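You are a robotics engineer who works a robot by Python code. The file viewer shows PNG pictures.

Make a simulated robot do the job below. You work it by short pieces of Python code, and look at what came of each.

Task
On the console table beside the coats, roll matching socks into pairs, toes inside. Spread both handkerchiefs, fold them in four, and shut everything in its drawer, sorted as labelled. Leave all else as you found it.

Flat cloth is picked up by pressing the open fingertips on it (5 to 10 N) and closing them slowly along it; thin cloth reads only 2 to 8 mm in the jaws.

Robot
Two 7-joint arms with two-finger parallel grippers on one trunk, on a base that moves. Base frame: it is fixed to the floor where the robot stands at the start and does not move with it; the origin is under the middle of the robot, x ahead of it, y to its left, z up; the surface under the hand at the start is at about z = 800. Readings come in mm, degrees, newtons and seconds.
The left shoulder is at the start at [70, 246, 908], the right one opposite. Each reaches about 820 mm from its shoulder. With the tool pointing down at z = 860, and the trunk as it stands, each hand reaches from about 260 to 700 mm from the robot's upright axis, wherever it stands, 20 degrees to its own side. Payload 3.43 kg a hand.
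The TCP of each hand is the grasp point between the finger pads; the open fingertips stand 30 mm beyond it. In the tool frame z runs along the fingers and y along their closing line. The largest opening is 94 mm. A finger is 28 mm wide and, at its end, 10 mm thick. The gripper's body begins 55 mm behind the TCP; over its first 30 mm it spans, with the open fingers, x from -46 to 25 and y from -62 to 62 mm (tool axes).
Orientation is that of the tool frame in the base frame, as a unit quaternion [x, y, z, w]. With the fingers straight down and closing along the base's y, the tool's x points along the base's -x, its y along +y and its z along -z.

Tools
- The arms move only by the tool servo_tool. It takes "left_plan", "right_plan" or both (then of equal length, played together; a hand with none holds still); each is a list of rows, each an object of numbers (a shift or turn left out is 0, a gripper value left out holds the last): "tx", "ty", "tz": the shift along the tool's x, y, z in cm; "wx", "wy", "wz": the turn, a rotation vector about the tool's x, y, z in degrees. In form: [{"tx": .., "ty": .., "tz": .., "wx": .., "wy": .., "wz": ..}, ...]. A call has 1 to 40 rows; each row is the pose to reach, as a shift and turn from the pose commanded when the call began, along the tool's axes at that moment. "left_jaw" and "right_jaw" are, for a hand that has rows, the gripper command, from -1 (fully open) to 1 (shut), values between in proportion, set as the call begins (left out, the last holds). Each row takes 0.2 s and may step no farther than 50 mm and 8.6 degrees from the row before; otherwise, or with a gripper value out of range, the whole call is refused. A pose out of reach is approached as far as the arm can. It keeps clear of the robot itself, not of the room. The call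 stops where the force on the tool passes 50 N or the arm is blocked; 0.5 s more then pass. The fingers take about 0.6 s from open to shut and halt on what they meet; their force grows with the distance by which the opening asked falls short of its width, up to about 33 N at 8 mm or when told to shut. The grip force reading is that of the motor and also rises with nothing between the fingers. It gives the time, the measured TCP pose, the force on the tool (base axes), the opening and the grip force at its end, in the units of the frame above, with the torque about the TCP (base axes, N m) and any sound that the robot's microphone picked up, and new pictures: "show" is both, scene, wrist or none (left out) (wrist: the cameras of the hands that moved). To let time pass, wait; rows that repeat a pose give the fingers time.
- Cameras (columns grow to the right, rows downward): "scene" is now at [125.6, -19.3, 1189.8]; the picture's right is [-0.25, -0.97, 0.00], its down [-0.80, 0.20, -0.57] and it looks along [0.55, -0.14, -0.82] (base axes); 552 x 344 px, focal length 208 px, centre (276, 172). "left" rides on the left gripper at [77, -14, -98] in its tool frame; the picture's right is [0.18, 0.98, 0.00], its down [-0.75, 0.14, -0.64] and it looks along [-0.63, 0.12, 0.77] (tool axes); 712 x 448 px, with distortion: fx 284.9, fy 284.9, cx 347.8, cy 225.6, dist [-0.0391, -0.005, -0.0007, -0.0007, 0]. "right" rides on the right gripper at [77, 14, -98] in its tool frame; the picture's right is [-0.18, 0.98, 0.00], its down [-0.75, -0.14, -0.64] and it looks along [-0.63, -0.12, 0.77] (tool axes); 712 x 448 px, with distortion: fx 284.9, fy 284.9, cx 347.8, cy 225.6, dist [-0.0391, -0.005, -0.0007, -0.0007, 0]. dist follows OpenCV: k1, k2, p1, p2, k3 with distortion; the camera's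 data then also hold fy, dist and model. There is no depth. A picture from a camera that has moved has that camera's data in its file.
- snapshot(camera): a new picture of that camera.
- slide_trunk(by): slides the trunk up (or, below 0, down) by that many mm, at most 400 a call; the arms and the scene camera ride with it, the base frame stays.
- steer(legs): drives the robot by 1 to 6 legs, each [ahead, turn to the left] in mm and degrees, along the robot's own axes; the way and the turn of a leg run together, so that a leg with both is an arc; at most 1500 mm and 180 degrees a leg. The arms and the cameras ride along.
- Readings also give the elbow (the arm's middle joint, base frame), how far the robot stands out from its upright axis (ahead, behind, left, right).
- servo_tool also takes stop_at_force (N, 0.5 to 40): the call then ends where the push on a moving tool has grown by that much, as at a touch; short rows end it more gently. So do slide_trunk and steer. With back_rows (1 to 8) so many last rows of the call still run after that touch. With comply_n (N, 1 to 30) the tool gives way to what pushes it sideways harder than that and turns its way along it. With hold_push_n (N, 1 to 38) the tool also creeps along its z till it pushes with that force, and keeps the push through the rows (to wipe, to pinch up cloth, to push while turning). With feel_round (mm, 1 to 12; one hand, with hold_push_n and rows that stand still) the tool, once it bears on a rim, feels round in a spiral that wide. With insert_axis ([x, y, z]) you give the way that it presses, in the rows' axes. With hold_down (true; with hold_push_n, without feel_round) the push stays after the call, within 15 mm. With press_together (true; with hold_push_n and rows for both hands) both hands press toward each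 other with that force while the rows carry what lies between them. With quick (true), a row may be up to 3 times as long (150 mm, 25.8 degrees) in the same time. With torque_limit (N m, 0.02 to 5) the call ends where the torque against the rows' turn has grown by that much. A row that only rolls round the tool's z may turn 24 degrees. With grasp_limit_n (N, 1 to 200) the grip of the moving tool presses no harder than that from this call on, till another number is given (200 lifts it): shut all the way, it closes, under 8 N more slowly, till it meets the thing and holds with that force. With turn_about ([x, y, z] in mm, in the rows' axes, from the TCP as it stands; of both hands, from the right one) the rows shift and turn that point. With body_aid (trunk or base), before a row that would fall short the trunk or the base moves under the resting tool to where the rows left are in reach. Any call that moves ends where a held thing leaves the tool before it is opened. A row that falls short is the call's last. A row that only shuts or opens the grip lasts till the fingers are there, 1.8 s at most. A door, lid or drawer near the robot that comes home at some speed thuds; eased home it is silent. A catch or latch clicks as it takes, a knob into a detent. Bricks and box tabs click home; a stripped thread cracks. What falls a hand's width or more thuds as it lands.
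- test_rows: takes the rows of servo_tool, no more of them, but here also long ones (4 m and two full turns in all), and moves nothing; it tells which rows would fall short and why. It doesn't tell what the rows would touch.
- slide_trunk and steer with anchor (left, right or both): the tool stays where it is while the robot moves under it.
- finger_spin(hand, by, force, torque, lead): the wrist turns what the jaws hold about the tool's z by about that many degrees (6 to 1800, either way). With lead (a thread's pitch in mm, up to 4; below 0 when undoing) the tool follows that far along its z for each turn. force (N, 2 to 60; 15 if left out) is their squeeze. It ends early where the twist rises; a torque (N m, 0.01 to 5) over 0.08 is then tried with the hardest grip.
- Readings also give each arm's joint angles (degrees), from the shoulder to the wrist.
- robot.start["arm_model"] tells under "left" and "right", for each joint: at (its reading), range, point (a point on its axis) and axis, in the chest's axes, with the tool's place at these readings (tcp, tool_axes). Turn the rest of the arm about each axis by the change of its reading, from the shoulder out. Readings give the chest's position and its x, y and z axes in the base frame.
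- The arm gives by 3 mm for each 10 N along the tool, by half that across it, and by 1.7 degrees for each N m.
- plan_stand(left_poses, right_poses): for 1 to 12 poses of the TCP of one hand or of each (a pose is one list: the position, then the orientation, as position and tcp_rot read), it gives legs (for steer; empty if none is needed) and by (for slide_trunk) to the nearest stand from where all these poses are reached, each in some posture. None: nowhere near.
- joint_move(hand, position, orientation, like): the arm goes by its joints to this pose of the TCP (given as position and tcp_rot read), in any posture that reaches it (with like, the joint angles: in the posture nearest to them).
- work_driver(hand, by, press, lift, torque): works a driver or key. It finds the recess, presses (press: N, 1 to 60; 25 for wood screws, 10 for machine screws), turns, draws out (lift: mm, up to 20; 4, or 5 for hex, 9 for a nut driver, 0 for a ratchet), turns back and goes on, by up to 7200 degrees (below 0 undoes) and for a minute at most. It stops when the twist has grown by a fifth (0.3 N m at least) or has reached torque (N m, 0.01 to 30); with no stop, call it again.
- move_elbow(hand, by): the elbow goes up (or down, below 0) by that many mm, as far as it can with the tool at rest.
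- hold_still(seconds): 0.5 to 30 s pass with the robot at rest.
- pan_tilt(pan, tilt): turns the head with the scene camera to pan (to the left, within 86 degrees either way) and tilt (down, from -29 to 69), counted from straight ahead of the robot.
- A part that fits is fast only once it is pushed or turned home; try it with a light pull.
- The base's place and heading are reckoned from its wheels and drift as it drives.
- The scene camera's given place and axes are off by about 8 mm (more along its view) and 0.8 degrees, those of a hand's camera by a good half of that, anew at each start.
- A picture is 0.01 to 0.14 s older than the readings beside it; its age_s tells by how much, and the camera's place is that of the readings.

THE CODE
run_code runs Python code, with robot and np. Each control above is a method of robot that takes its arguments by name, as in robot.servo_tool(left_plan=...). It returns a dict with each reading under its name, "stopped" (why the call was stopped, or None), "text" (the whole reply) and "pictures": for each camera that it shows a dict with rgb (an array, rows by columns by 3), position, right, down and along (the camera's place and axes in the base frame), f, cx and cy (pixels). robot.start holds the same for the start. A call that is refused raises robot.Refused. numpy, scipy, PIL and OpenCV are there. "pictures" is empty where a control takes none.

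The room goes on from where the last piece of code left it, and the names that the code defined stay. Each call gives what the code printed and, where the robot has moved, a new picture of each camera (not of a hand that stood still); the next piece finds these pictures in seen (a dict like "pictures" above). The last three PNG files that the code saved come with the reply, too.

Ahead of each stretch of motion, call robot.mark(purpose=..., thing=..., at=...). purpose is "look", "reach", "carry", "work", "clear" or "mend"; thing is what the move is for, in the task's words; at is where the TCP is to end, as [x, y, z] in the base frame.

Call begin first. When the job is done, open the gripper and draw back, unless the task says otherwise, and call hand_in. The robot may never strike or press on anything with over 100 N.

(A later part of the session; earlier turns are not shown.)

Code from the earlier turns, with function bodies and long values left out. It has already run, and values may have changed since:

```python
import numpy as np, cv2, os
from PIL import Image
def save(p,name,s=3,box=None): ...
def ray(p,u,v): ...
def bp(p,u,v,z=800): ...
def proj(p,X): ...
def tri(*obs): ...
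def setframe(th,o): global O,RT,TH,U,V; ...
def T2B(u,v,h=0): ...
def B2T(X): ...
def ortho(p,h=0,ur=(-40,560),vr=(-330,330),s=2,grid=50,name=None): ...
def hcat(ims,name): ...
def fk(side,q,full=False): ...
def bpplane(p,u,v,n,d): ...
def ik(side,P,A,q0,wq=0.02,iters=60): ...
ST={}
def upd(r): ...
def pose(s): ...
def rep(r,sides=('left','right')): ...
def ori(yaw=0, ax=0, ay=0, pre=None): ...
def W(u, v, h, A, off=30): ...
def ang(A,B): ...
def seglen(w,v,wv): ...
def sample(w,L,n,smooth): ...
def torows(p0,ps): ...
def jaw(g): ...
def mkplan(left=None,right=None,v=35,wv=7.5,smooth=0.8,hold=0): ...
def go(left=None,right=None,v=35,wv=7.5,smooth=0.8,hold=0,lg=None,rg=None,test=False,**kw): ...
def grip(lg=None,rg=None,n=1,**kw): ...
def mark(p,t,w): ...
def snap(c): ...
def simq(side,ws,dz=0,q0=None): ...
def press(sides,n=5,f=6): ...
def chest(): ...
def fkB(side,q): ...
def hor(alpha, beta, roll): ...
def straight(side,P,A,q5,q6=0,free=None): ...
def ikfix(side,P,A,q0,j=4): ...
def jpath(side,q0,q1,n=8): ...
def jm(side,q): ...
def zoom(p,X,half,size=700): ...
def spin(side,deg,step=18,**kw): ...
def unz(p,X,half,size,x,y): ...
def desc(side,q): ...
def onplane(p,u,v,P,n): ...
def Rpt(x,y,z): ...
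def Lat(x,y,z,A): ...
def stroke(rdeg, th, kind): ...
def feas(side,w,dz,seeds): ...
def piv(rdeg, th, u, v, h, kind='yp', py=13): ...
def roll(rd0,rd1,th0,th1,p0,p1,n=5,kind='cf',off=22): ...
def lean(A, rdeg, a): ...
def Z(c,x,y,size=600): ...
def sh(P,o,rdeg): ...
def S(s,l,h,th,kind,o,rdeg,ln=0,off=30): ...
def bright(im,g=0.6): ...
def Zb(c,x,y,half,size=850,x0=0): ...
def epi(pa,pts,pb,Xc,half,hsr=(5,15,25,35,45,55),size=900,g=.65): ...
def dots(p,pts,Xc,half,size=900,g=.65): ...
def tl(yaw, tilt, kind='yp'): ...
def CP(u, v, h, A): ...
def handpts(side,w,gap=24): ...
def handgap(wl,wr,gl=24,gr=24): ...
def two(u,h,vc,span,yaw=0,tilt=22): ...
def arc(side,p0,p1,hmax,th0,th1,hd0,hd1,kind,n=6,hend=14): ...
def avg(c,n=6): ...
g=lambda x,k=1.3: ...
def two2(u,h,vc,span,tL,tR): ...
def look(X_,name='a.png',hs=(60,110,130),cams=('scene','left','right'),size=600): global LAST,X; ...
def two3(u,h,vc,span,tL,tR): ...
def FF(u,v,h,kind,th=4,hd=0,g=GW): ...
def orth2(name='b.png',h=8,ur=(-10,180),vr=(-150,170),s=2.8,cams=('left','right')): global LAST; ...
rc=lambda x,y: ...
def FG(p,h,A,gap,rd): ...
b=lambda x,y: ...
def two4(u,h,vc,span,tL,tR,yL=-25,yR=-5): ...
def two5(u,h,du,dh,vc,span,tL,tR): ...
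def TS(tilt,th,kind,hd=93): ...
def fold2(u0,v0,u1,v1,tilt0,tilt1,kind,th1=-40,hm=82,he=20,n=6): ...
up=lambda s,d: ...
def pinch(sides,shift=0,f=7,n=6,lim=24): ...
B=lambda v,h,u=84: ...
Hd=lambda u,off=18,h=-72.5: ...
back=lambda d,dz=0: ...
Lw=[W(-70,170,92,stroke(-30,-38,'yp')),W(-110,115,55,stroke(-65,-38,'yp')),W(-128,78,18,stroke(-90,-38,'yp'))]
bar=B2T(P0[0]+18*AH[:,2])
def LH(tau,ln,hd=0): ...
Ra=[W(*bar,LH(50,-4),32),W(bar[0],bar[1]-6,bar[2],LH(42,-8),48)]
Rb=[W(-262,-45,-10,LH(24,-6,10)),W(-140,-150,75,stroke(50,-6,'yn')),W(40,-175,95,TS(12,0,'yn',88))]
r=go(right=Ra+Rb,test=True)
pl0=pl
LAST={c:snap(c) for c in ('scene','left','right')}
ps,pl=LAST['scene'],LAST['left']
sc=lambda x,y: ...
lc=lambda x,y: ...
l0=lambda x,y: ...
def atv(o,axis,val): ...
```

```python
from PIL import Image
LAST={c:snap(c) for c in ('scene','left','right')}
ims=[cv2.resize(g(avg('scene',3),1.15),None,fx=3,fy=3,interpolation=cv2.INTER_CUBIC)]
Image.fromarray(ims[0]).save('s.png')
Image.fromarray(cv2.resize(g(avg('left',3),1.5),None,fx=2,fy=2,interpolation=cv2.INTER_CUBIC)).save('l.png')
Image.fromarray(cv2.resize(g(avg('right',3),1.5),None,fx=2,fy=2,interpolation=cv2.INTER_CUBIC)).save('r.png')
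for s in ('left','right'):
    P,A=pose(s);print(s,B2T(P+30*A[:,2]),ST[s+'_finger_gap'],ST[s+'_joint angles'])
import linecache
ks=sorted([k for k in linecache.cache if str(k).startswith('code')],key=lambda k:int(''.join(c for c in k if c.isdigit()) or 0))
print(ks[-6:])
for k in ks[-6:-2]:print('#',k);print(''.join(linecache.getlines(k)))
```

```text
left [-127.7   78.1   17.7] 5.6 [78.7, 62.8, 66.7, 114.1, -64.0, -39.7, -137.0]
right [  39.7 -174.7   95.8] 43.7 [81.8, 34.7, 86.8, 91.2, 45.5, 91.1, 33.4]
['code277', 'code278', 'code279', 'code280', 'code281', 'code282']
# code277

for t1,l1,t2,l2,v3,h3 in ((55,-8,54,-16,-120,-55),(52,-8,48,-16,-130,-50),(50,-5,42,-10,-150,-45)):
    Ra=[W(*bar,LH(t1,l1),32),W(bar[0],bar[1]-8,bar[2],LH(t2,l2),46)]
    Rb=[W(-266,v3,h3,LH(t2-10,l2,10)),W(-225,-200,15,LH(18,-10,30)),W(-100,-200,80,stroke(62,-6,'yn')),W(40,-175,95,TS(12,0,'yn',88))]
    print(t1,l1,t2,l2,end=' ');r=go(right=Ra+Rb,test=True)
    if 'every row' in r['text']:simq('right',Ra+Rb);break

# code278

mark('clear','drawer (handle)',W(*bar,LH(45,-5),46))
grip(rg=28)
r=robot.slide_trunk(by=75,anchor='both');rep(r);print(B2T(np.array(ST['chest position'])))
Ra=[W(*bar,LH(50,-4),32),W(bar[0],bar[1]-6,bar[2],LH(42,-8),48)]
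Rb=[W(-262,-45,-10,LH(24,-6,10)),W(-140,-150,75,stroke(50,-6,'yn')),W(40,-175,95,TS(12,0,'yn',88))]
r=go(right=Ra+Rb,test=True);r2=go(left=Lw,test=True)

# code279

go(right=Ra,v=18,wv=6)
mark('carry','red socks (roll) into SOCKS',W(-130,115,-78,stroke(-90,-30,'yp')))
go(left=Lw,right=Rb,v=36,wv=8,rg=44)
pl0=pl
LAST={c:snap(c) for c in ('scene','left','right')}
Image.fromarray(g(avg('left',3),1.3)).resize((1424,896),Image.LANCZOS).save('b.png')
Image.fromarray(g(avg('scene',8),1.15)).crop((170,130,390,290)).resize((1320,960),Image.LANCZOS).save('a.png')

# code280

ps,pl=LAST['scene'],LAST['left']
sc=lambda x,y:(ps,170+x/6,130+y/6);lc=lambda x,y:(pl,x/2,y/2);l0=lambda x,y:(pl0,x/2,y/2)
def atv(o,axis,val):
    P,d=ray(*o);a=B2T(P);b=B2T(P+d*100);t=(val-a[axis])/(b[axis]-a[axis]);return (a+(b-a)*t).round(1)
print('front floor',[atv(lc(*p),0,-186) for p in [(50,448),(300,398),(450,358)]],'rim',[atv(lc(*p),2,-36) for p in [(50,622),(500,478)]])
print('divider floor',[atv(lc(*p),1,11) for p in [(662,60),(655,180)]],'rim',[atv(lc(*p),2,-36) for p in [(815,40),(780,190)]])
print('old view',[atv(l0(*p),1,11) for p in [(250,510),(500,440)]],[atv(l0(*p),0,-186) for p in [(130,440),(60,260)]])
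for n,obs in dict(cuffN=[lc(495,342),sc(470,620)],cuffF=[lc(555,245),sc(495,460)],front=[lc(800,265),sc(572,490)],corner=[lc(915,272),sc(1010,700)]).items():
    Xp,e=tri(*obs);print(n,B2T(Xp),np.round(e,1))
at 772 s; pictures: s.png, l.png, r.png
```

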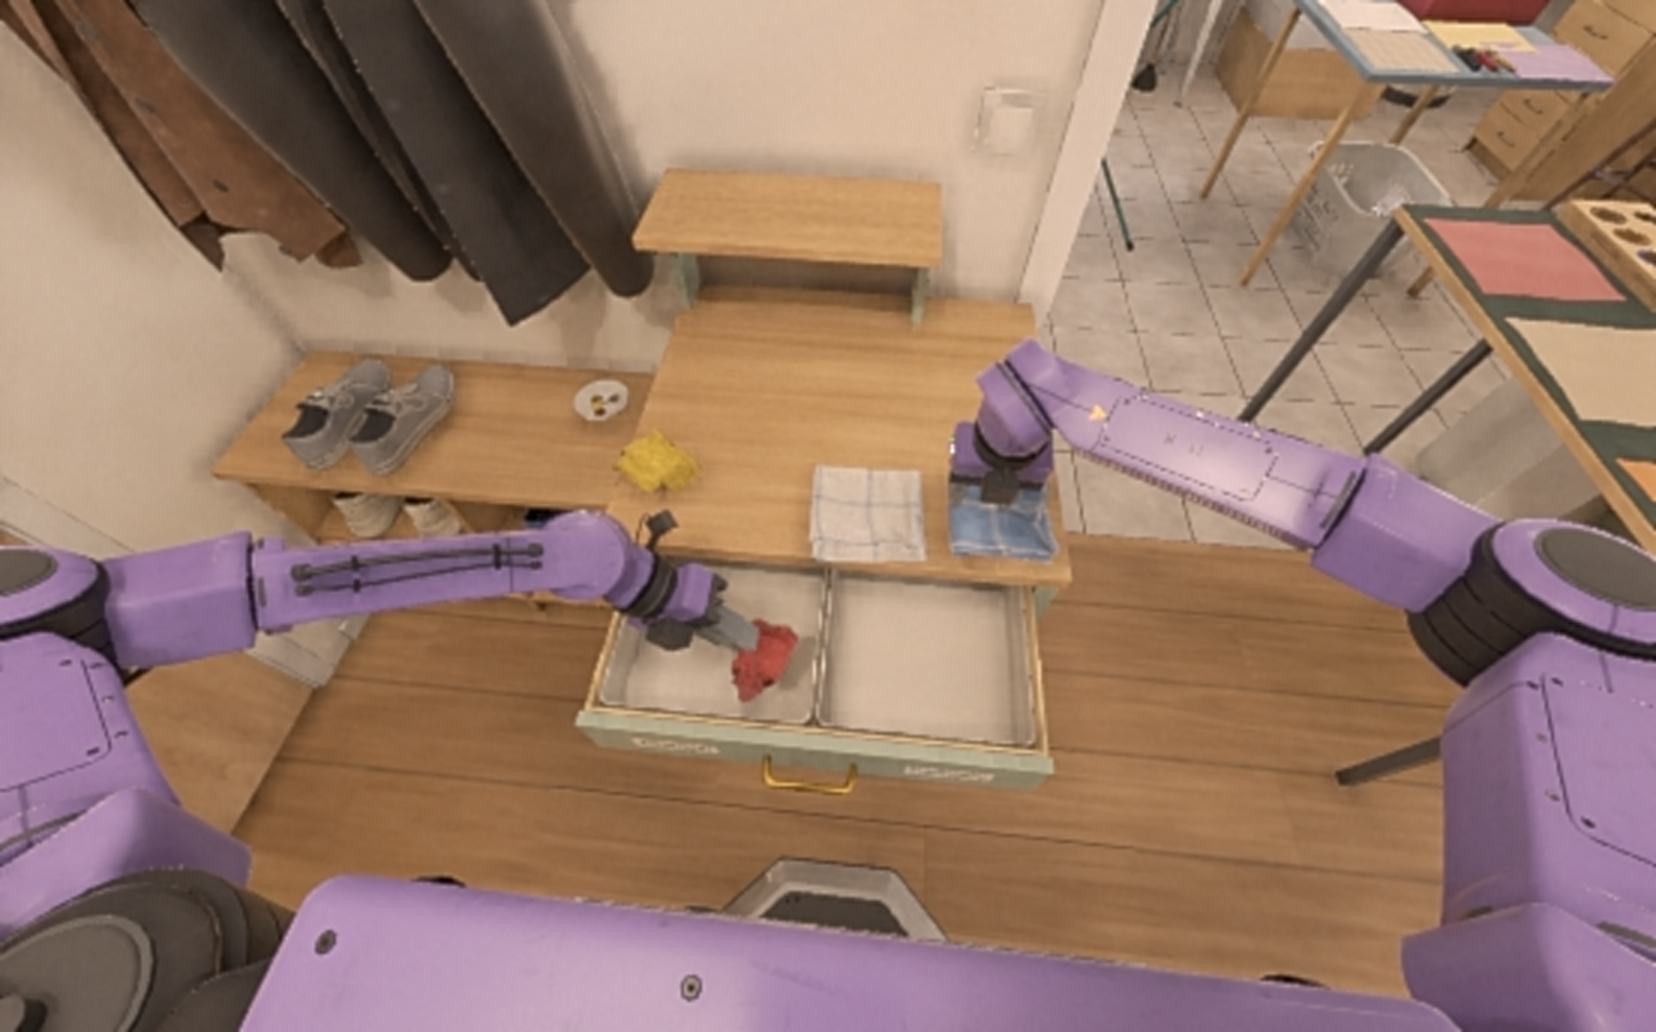

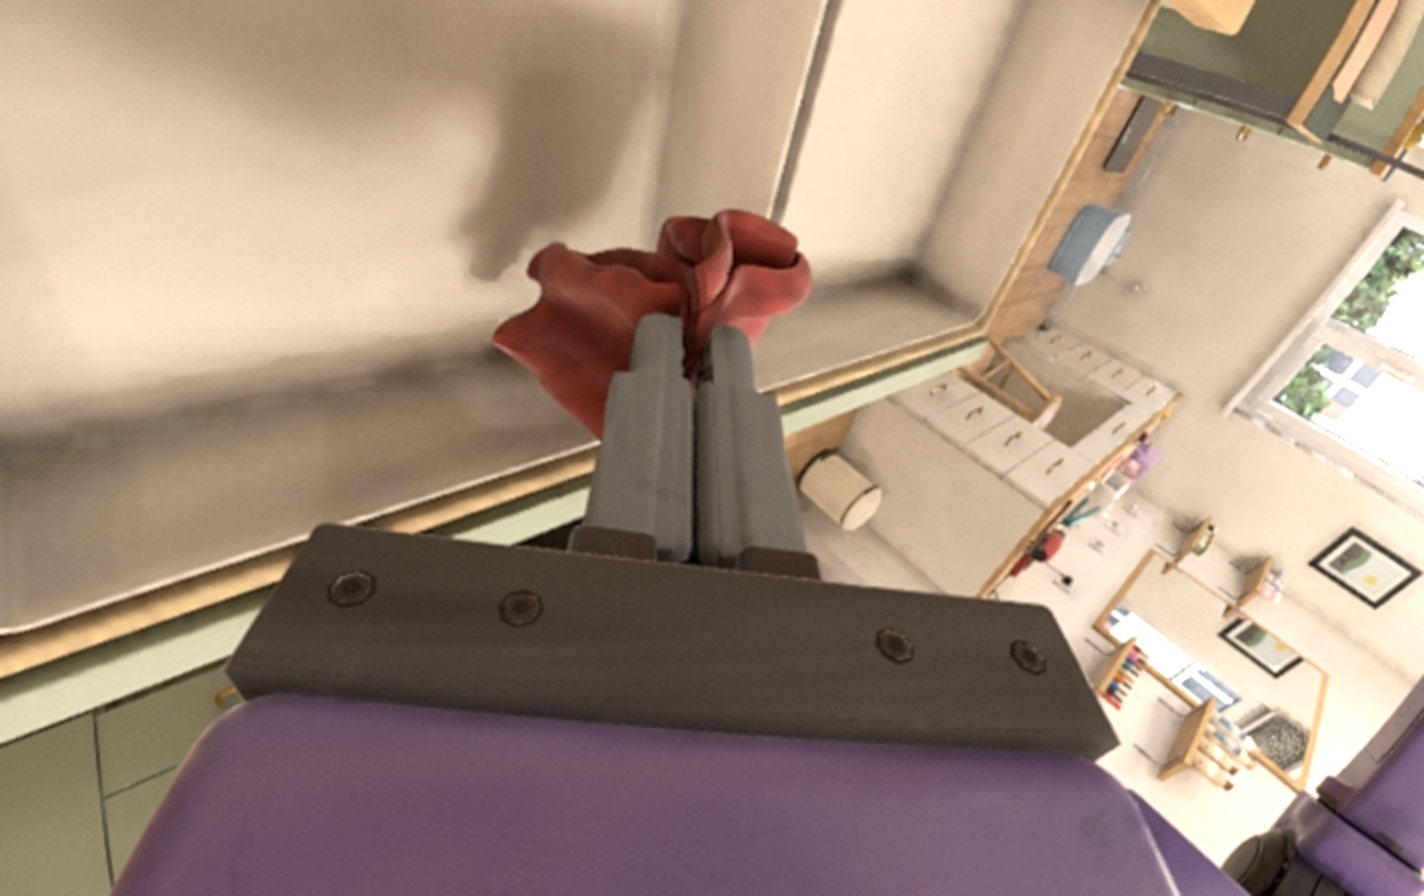

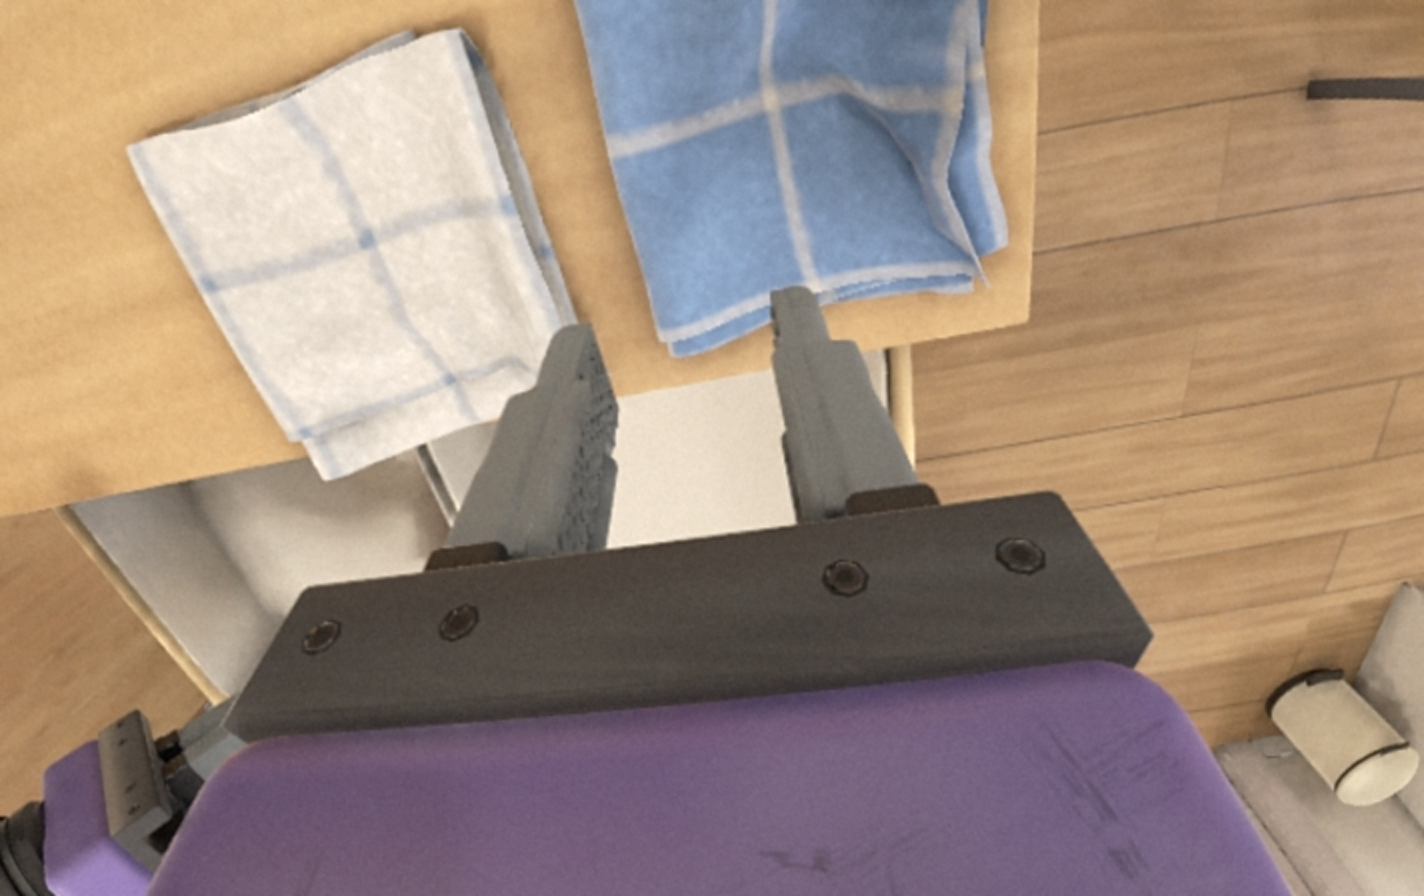

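```python
Lw=[W(-124,80,-12,stroke(-90,-38,'yp')),W(-121,96,-44,stroke(-90,-37,'yp')),W(-119,111,-66,stroke(-90,-32,'yp'))]
Le=[W(-118,116,-77,stroke(-90,-30,'yp'))]
r=go(left=Lw+Le,test=True)
if 'every row' in r['text']:
    mark('carry','red socks (roll) into SOCKS',Le[-1])
    r=go(left=Lw,v=20,wv=5)
    r=go(left=Le,v=8,stop_at_force=4)
    look(T2B(-120,90,-75),hs=(34,120,110))
```

```text
5 rows: every row is in reach
t 773.4 stopped: None
  left T [-118.9  126.5  -40.2] tip [-118.8  110.5  -65.6] F [ 0.8 -0.9  0.6] gap 5.6 gf 18.6 q [  71   57   65  103  -68  -36 -142]
t 774.8 stopped: None
  left T [-117.7  131.   -50.6] tip [-117.8  116.1  -76.6] F [ 0.4 -0.2  0.5] gap 5.6 gf 17.9 q [  72   56   64  101  -70  -36 -140]
at 775 s; pictures: scene, left, a.png
```

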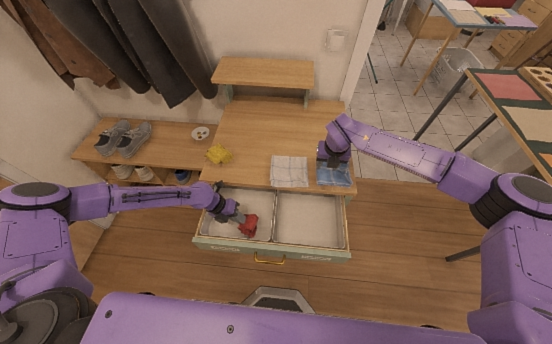

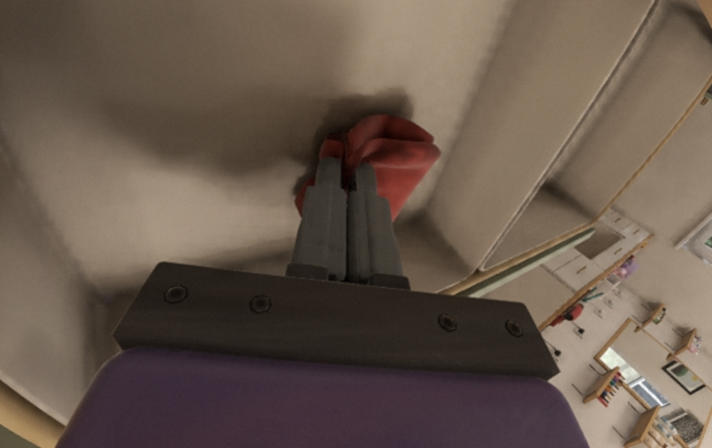

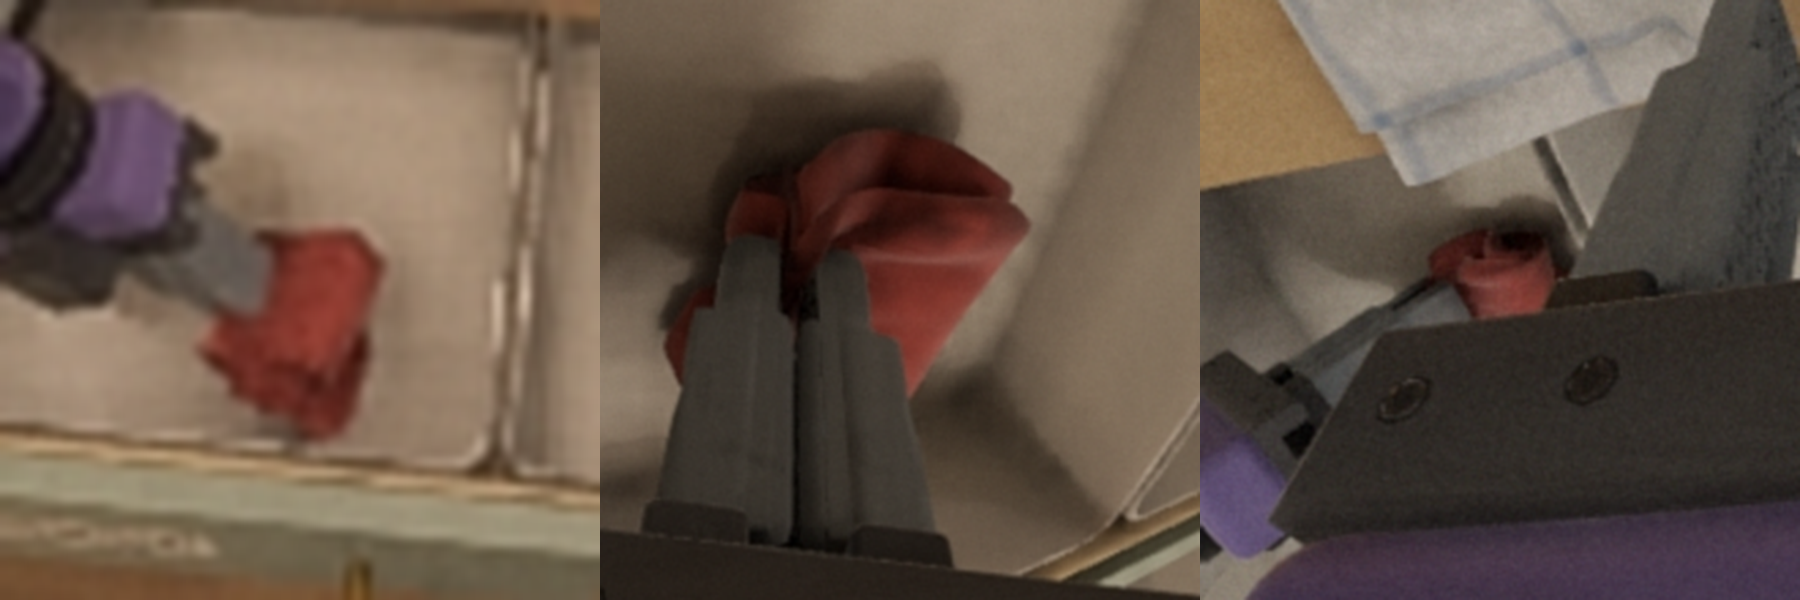

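```python
LAST={c:snap(c) for c in ('scene','left','right')}
for c in LAST:LAST[c]['rgb']=g(avg(c,6),1.2 if c=='scene' else 1.9)
X=T2B(-130,90,-75);hs=(22,90,60)
hcat([zoom(LAST[c],X,h,600) for c,h in zip(('scene','left','right'),hs)],'a.png')
hcat([ortho(LAST['scene'],h=-80,ur=(-220,10),vr=(-10,260),s=3,grid=20)[0],ortho(LAST['left'],h=-95,ur=(-220,10),vr=(-10,260),s=3,grid=20)[0]],'b.png')
```

```text
at 775 s; pictures: a.png, b.png
```

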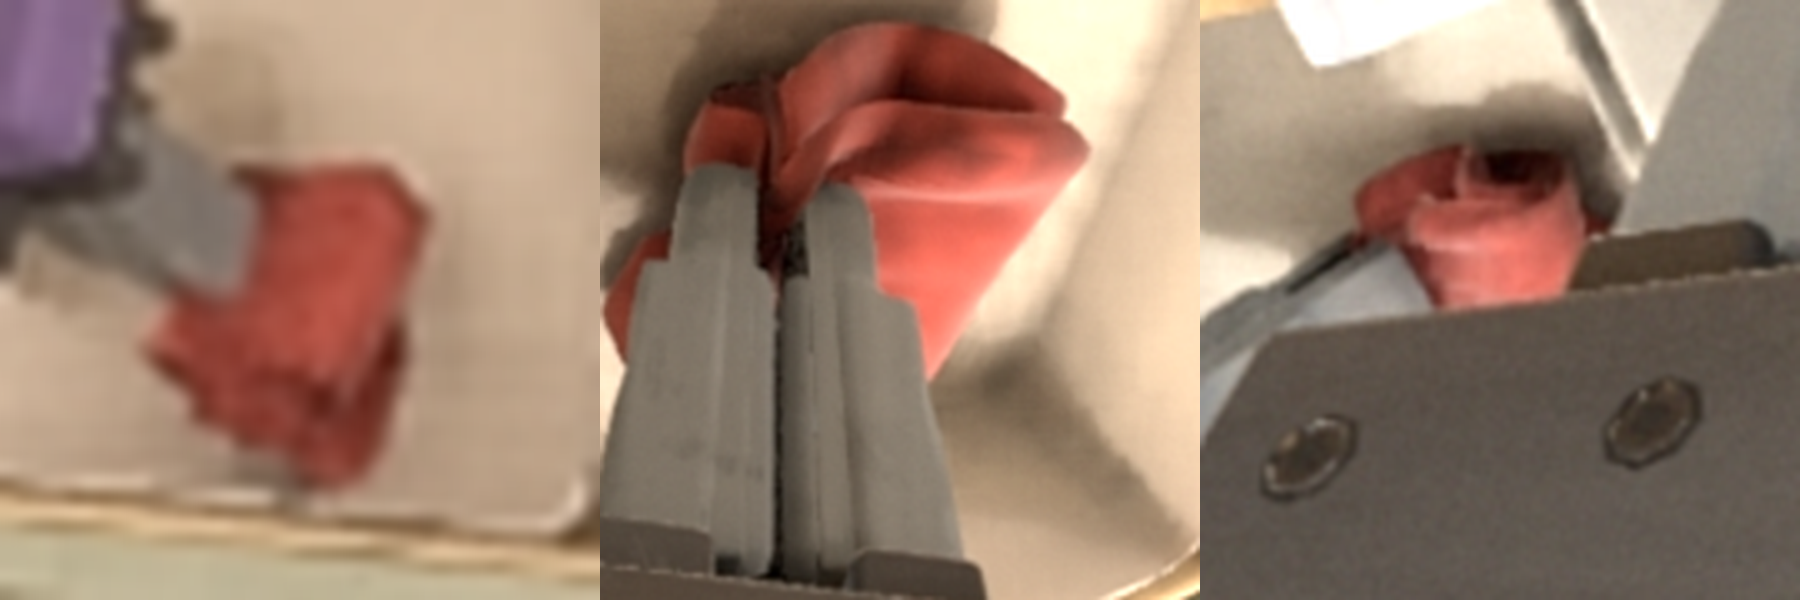

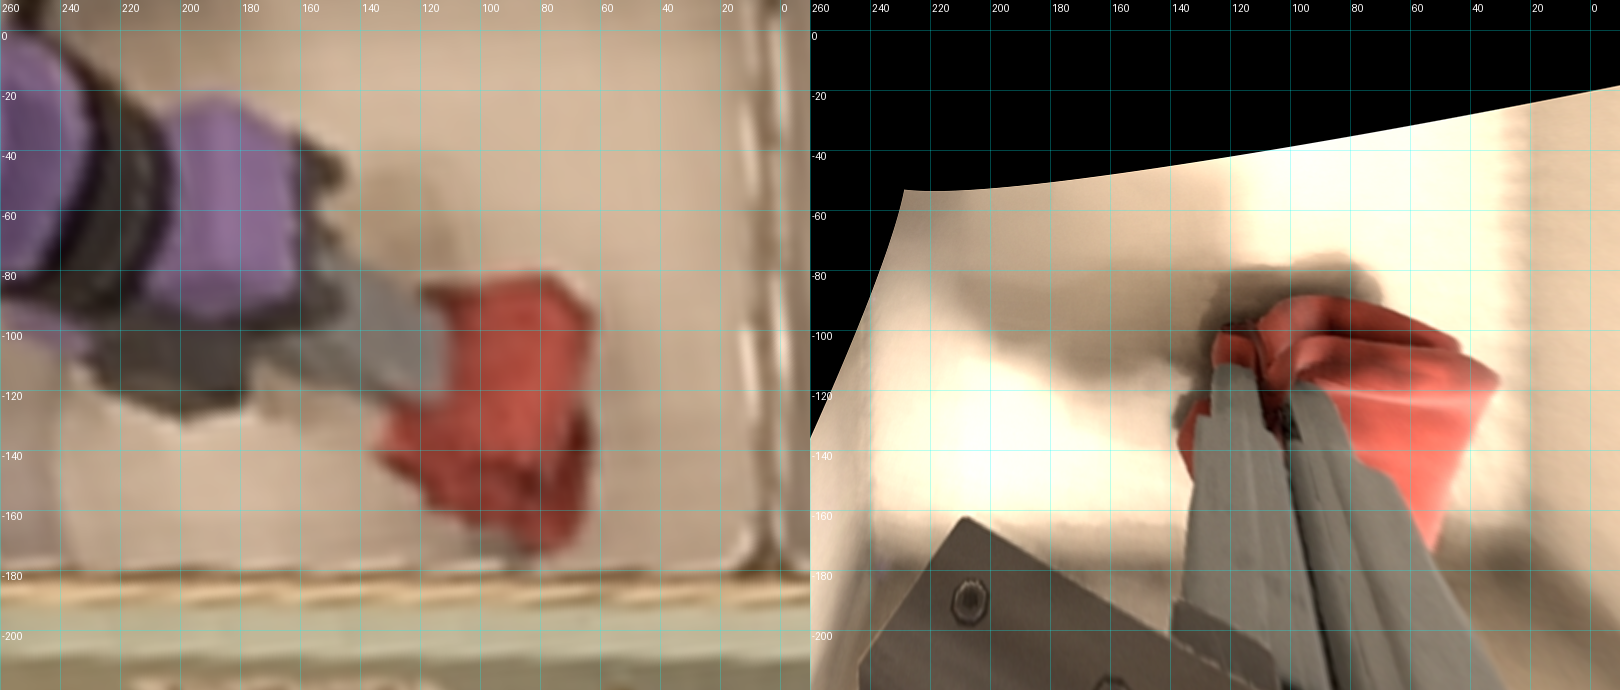

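```python
L1=[W(-118,117,-77,stroke(-90,-26,'yp'))];L2=[W(-118,119,-67,stroke(-90,-41,'yp'))]
r=go(left=L1+L2,test=True)
if 'every row' in r['text']:
    mark('clear','red socks (roll)',L2[-1])
    go(left=L1,lg=28,v=10)
    go(left=L2,lg=52,v=10,wv=5)
    look(T2B(-125,90,-75),hs=(26,110,70))
```

```text
4 rows: every row is in reach
t 775.9 stopped: None
  left T [-117.8  130.8  -50.4] tip [-117.7  117.6  -77.3] F [ 0.5  0.1 -0.1] gap 27.5 gf 0.0 q [  75   54   61  102  -76  -37 -131]
t 777.5 stopped: None
  left T [-118.3  138.3  -44.7] tip [-118.3  118.7  -67.4] F [ 0.8 -0.9 -0.2] gap 51.5 gf 0.0 q [  63   60   73   98  -49  -37 -165]
at 778 s; pictures: scene, left, a.png
```

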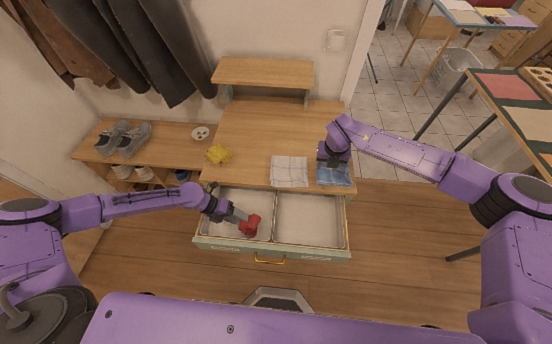

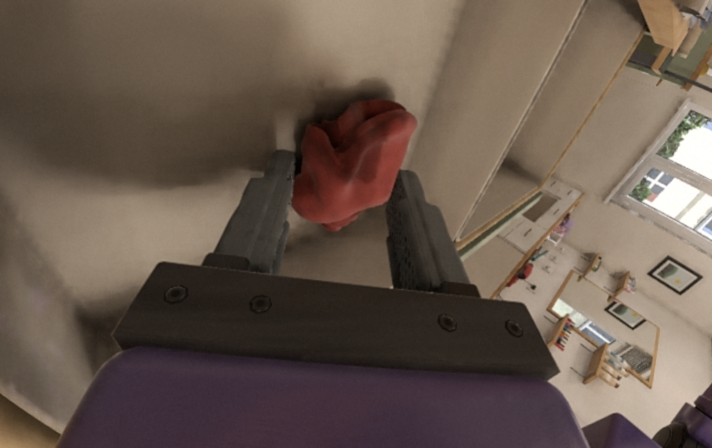

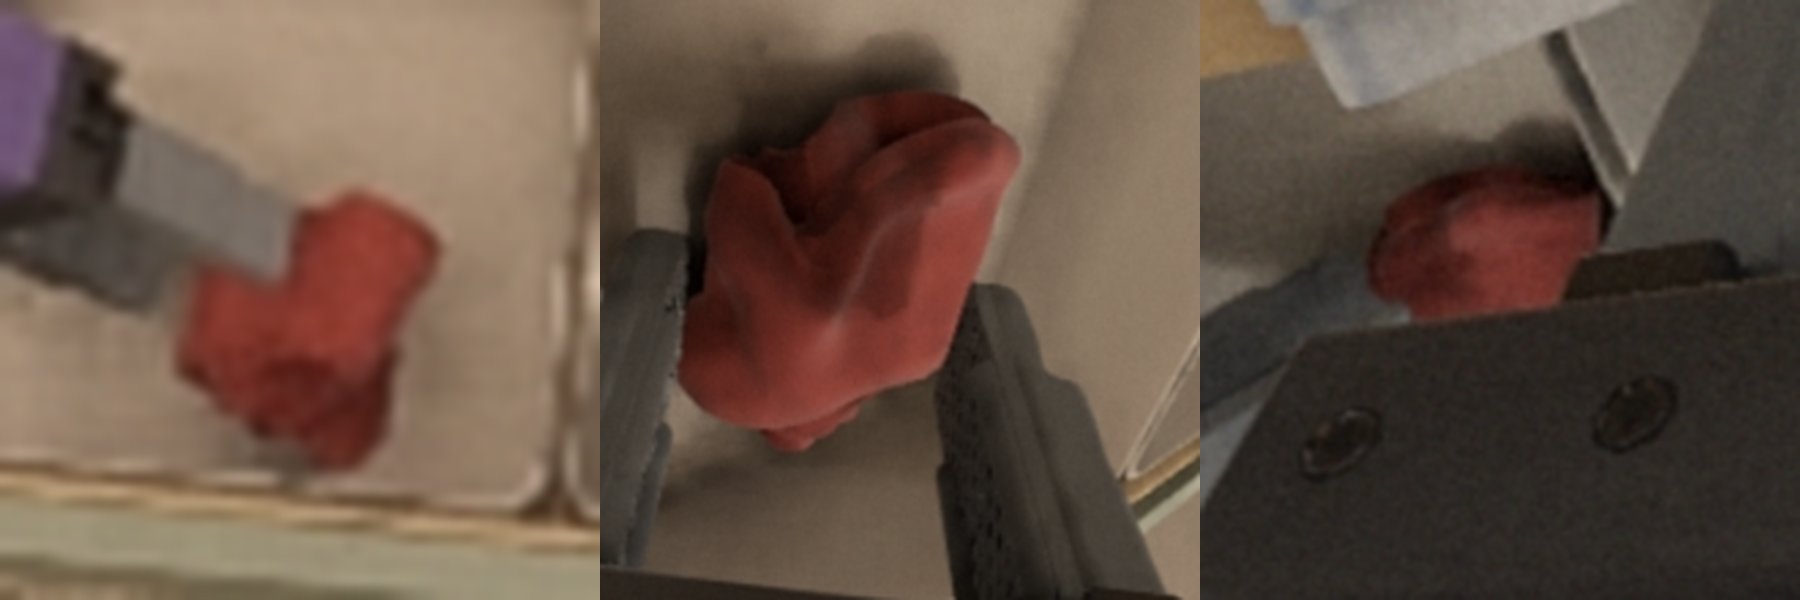

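```python
o=(92,210);rd=56
Lc=[W(-118,138,-40,stroke(-90,-38,'yp')),W(-108,150,25,stroke(-72,-30,'yp'))]
Lw=[W(-30,170,80,stroke(-8,-26,'yp')),S(-22,0,66,-35,'yp',o,rd)]
r=go(left=Lc+Lw+[S(8,0,25,-38,'yp',o,rd),S(23,0,16,-38,'yp',o,rd)],test=True);simq('left',Lc+Lw)
if 'every row' in r['text']:
    mark('reach','yellow socks (roll)',S(8,0,25,-38,'yp',o,rd))
    go(left=Lc+Lw,v=36,wv=8,lg=46)
    look(T2B(115,240,20),hs=(26,110,90))
    for c in LAST:LAST[c]['rgb']=g(avg(c,4),1.2 if c=='scene' else 1.5)
    hcat([ortho(LAST['scene'],h=15,ur=(40,200),vr=(160,330),s=4,grid=20)[0],ortho(LAST['left'],h=12,ur=(40,200),vr=(160,330),s=4,grid=20)[0]],'b.png')
```

```text
25 rows: every row is in reach
left [  68   65   71  103  -53  -41 -157] err 0 0 elbow [-321.6  450.5  333.3] wrist [-118.1  273.4  133.4]
left [  84   73   64  119  -81  -42 -111] err 0 0 elbow [-346.8  469.4  372.7] wrist [-142.1  254.7  215.5]
left [  90   63   68  122 -108  -68   -7] err 0 0 elbow [-302.5  447.2  387.1] wrist [-125.9  183.5  277.7]
left [  87   30   70   84  -93 -100   60] err 0 0 elbow [-195.2  322.3  371.5] wrist [  9.1  87.1 246.2]
t 782.3 stopped: None
  left T [ 69.9 178.4  90.2] tip [ 79.4 192.5  65.5] F [-1.   1.5  1.2] gap 45.5 gf 0.0 q [  87   31   70   84  -92 -100   60]
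at 782 s; pictures: scene, left, a.png, b.png
```

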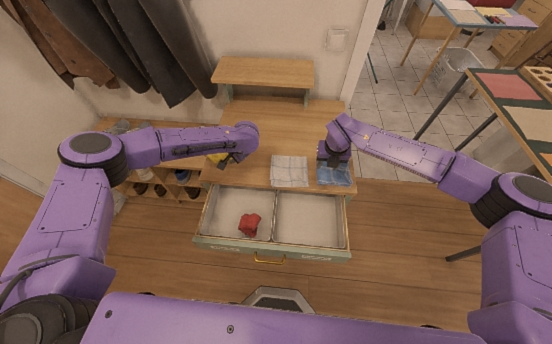

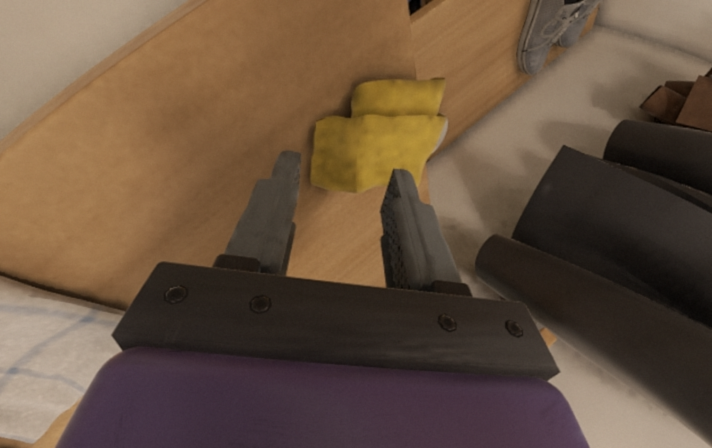

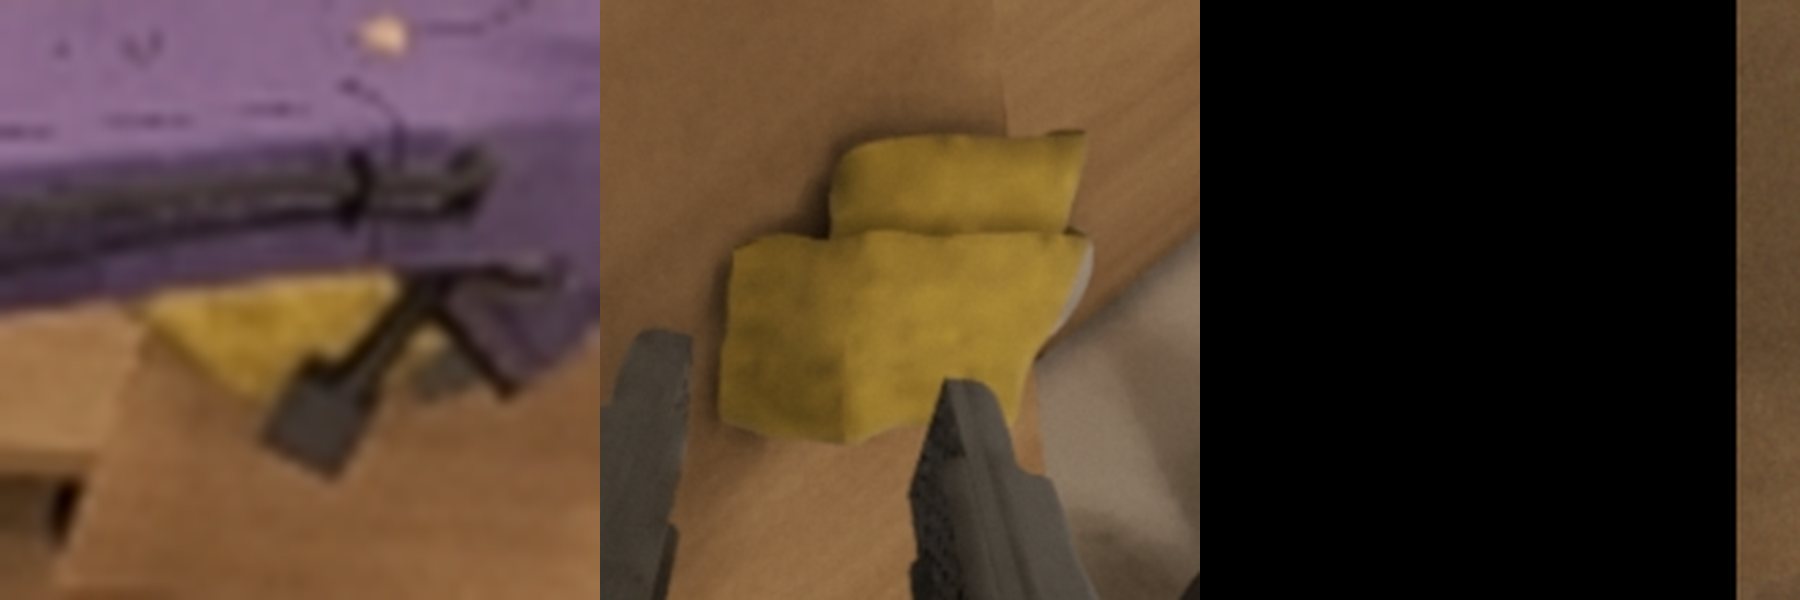

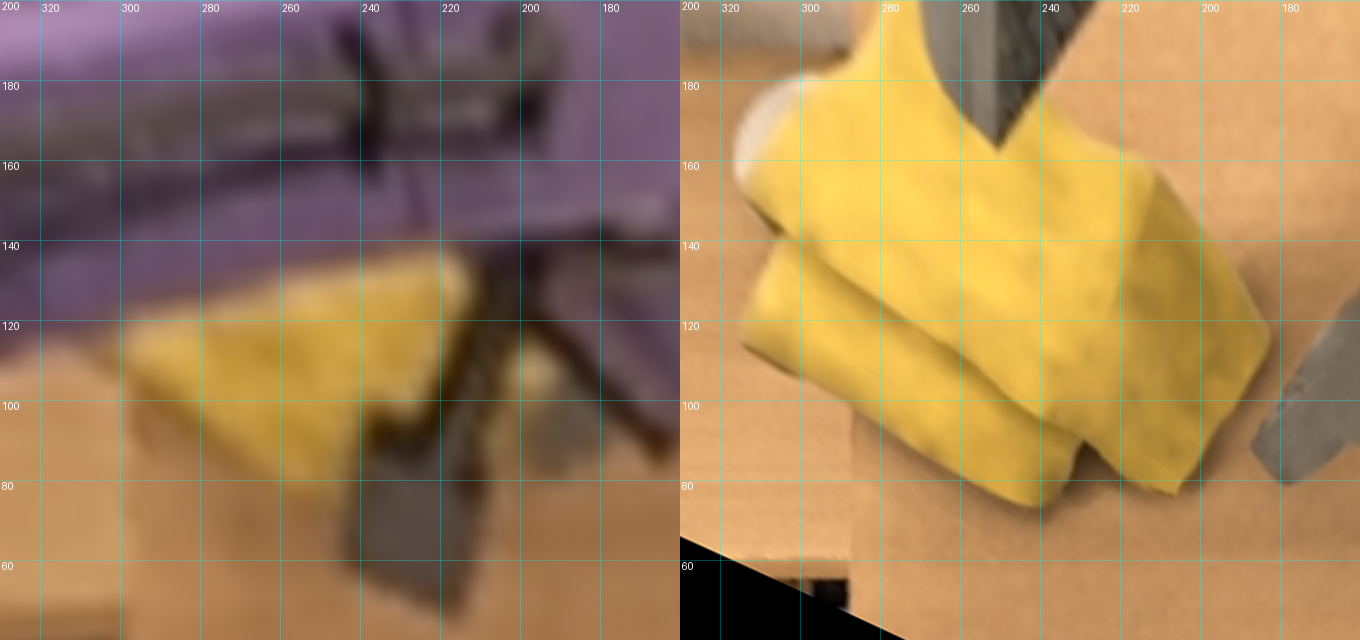

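```python
w=[S(-9,-3,44,-37,'yp',o,rd),S(3,-3,25.5,-38,'yp',o,rd)]
r=go(left=w,v=16,stop_at_force=8)
look(T2B(105,230,20),hs=(26,110,90),cams=('scene','left'))
```

```text
t 784.9 stopped: None
  left T [ 86.  195.6  48.8] tip [ 96.4 211.1  25.3] F [-0.5  1.1  0.7] gap 45.5 gf 0.1 q [ 82  27  67  76 -99 -94  58]
at 785 s; pictures: scene, left, a.png
```

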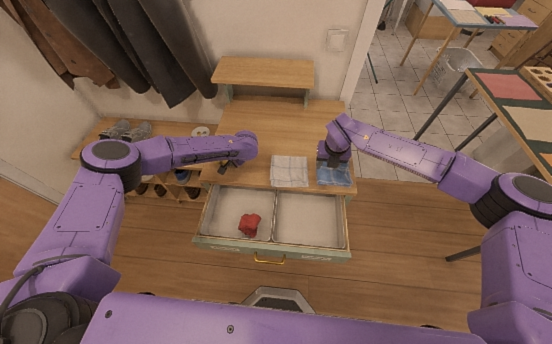

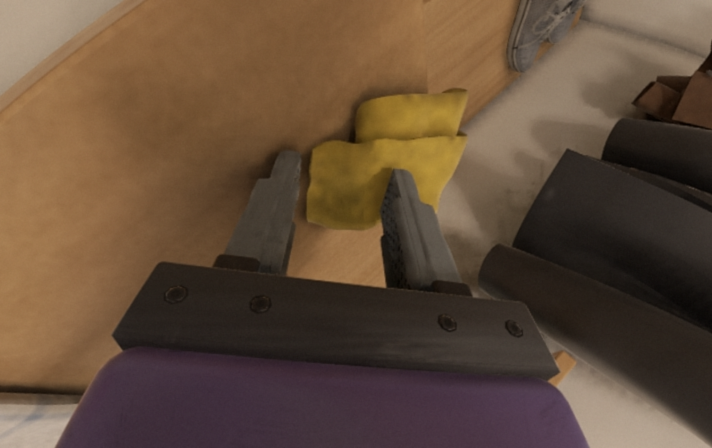

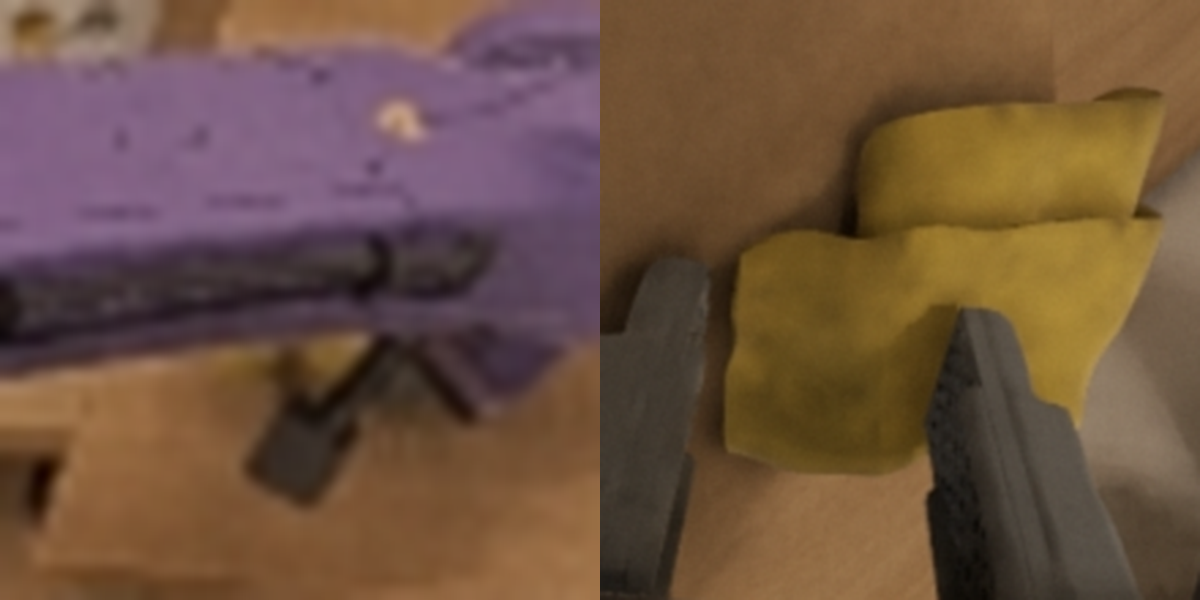

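```python
def camat(p,side,w):
    P,A=pose(side);q=dict(p);Rr=w[1]@A.T
    q['position']=w[0]+Rr@(np.array(p['position'])-P)
    for k in ('right','down','along'):q[k]=Rr@np.array(p[k])
    return q
pc=LAST['left'];pp=camat(pc,'left',W(79.4,192.5,65.5,stroke(56,-35,'yp')))
c,s_=np.cos(np.radians(rd)),np.sin(np.radians(rd))
for n,(a,b) in dict(inner_rear=((352,92),(357,106)),inner_front=((444,78),(467,90)),outer_front=((447,116),(467,136)),notch=((350,118),(356,143)),cuffN=((317,121),(311,149)),cuffF=((311,184),(308,221))).items():
    Xp,e=tri((pp,*a),(pc,*b));t=B2T(Xp);d=t[:2]-o
    print(n,t,'s %.0f l %.0f'%(d[0]*c+d[1]*s_,-d[0]*s_+d[1]*c),np.round(e,1))
```

```text
inner_rear [ 85.5 244.7  -3. ] s 25 l 25 [0.8 0.8]
inner_front [ 98.2 298.4  28.7] s 77 l 44 [0.1 0.1]
outer_front [123.7 292.2  36.3] s 86 l 20 [0.7 0.7]
notch [ 87.  227.6  16.2] s 12 l 14 [0.1 0.1]
cuffN [ 82.1 209.2   4.1] s -6 l 8 [0.8 0.8]
cuffF [121.  183.4   7.3] s -6 l -39 [0.2 0.2]
at 785 s; pictures: none, as the robot has not moved
```

```python
r=go(left=[S(31,-3,16,-38,'yp',o,rd)],v=14,lg=0,hold=3,grasp_limit_n=22)
look(T2B(110,235,20),hs=(26,130,90),cams=('scene','left'))
```

```text
t 786.6 stopped: None
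  left T [101.7 218.5  40.2] tip [112.1 233.7  16.5] F [-1.1  2.3  0.7] gap 5.8 gf 27.3 q [  82   28   67   72 -101  -89   52]
at 787 s; pictures: scene, left, a.png
```

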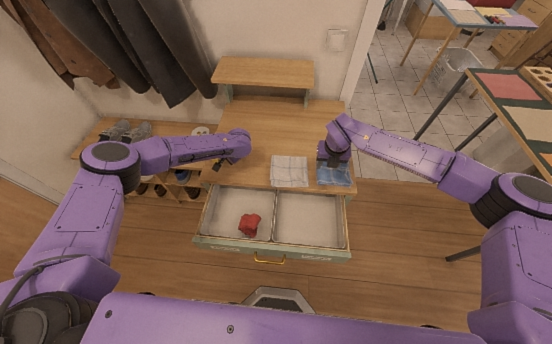

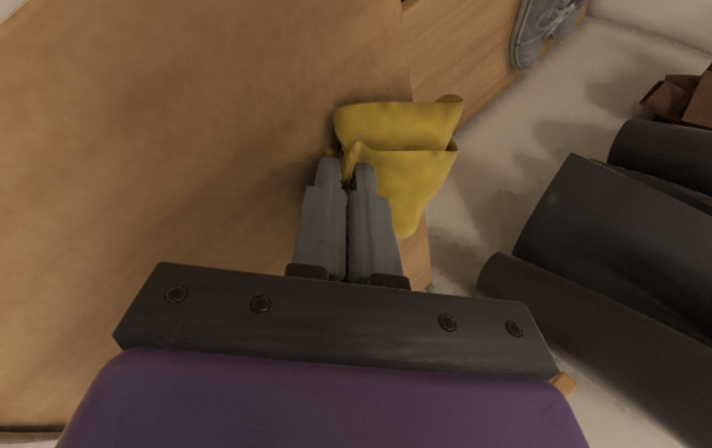

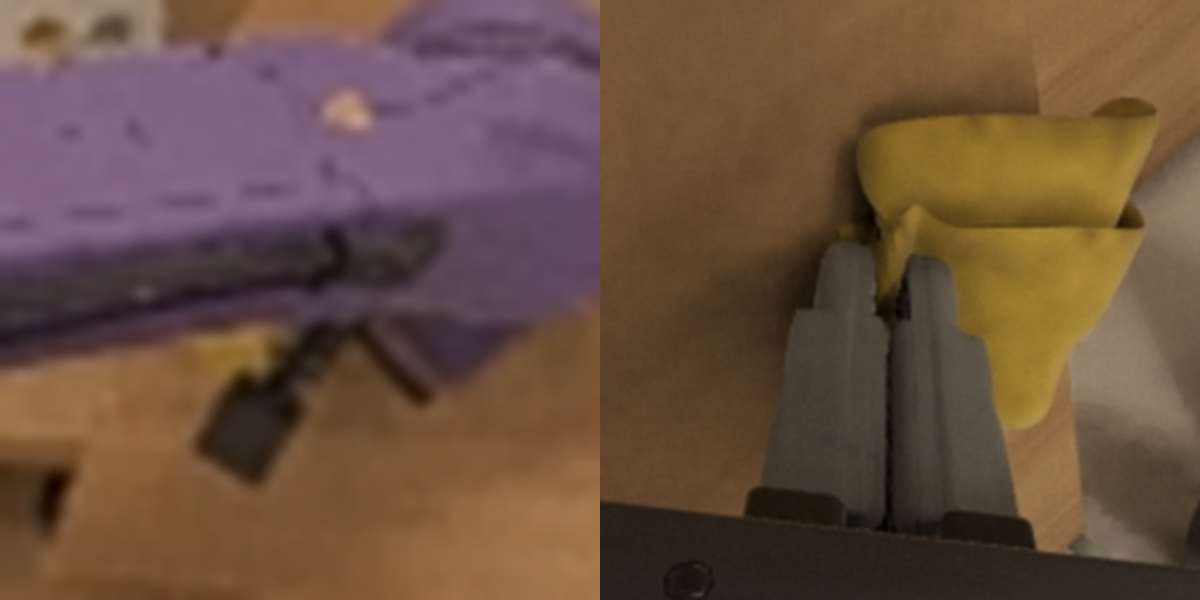

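```python
mark('carry','yellow socks (roll) into SOCKS',W(-58,135,-78,stroke(90,-30,'yp')))
Lw=[S(27,-3,36,-38,'yp',o,rd),S(5,0,72,-38,'yp',o,rd+4)]
go(left=Lw,v=18)
look(T2B(110,235,70),hs=(26,130,90),cams=('scene','left'))
for u_,v_ in ((-58,135),(-50,140),(-65,135)):
    Lt=[W(20,190,80,stroke(75,-38,'yp')),W(u_,v_+36,18,stroke(90,-38,'yp')),W(u_,v_,-77,stroke(90,-30,'yp')),W(u_,v_-2,-67,stroke(90,-41,'yp'))]
    go(left=Lt,test=True)
simq('left',Lt)
```

```text
t 788.2 stopped: None
  left T [ 85.6 198.9  95.3] tip [ 94.9 214.9  71.6] F [-0.1  1.5  0.9] gap 5.9 gf 20.4 q [  88   29   69   79  -92 -101   61]
11 rows: every row is in reach
11 rows: every row is in reach
11 rows: every row is in reach
left [  91   28   65   89  -75 -116   89] err 0 0 elbow [-189.7  312.   388.7] wrist [-15.1  59.2 253.4]
left [  87   24   59   93  -67 -117  113] err 0 0 elbow [-184.6  294.8  368.2] wrist [-65.   35.6 191.4]
left [  74   19   63   80  -80 -102  104] err 0 0 elbow [-191.   270.2  305.2] wrist [-65.1  25.  113.5]
left [  74   11   59   73  -73 -113  111] err 0 0 elbow [-184.9  228.1  301.6] wrist [-65.  -11.3  99.1]
at 788 s; pictures: scene, left, a.png
```

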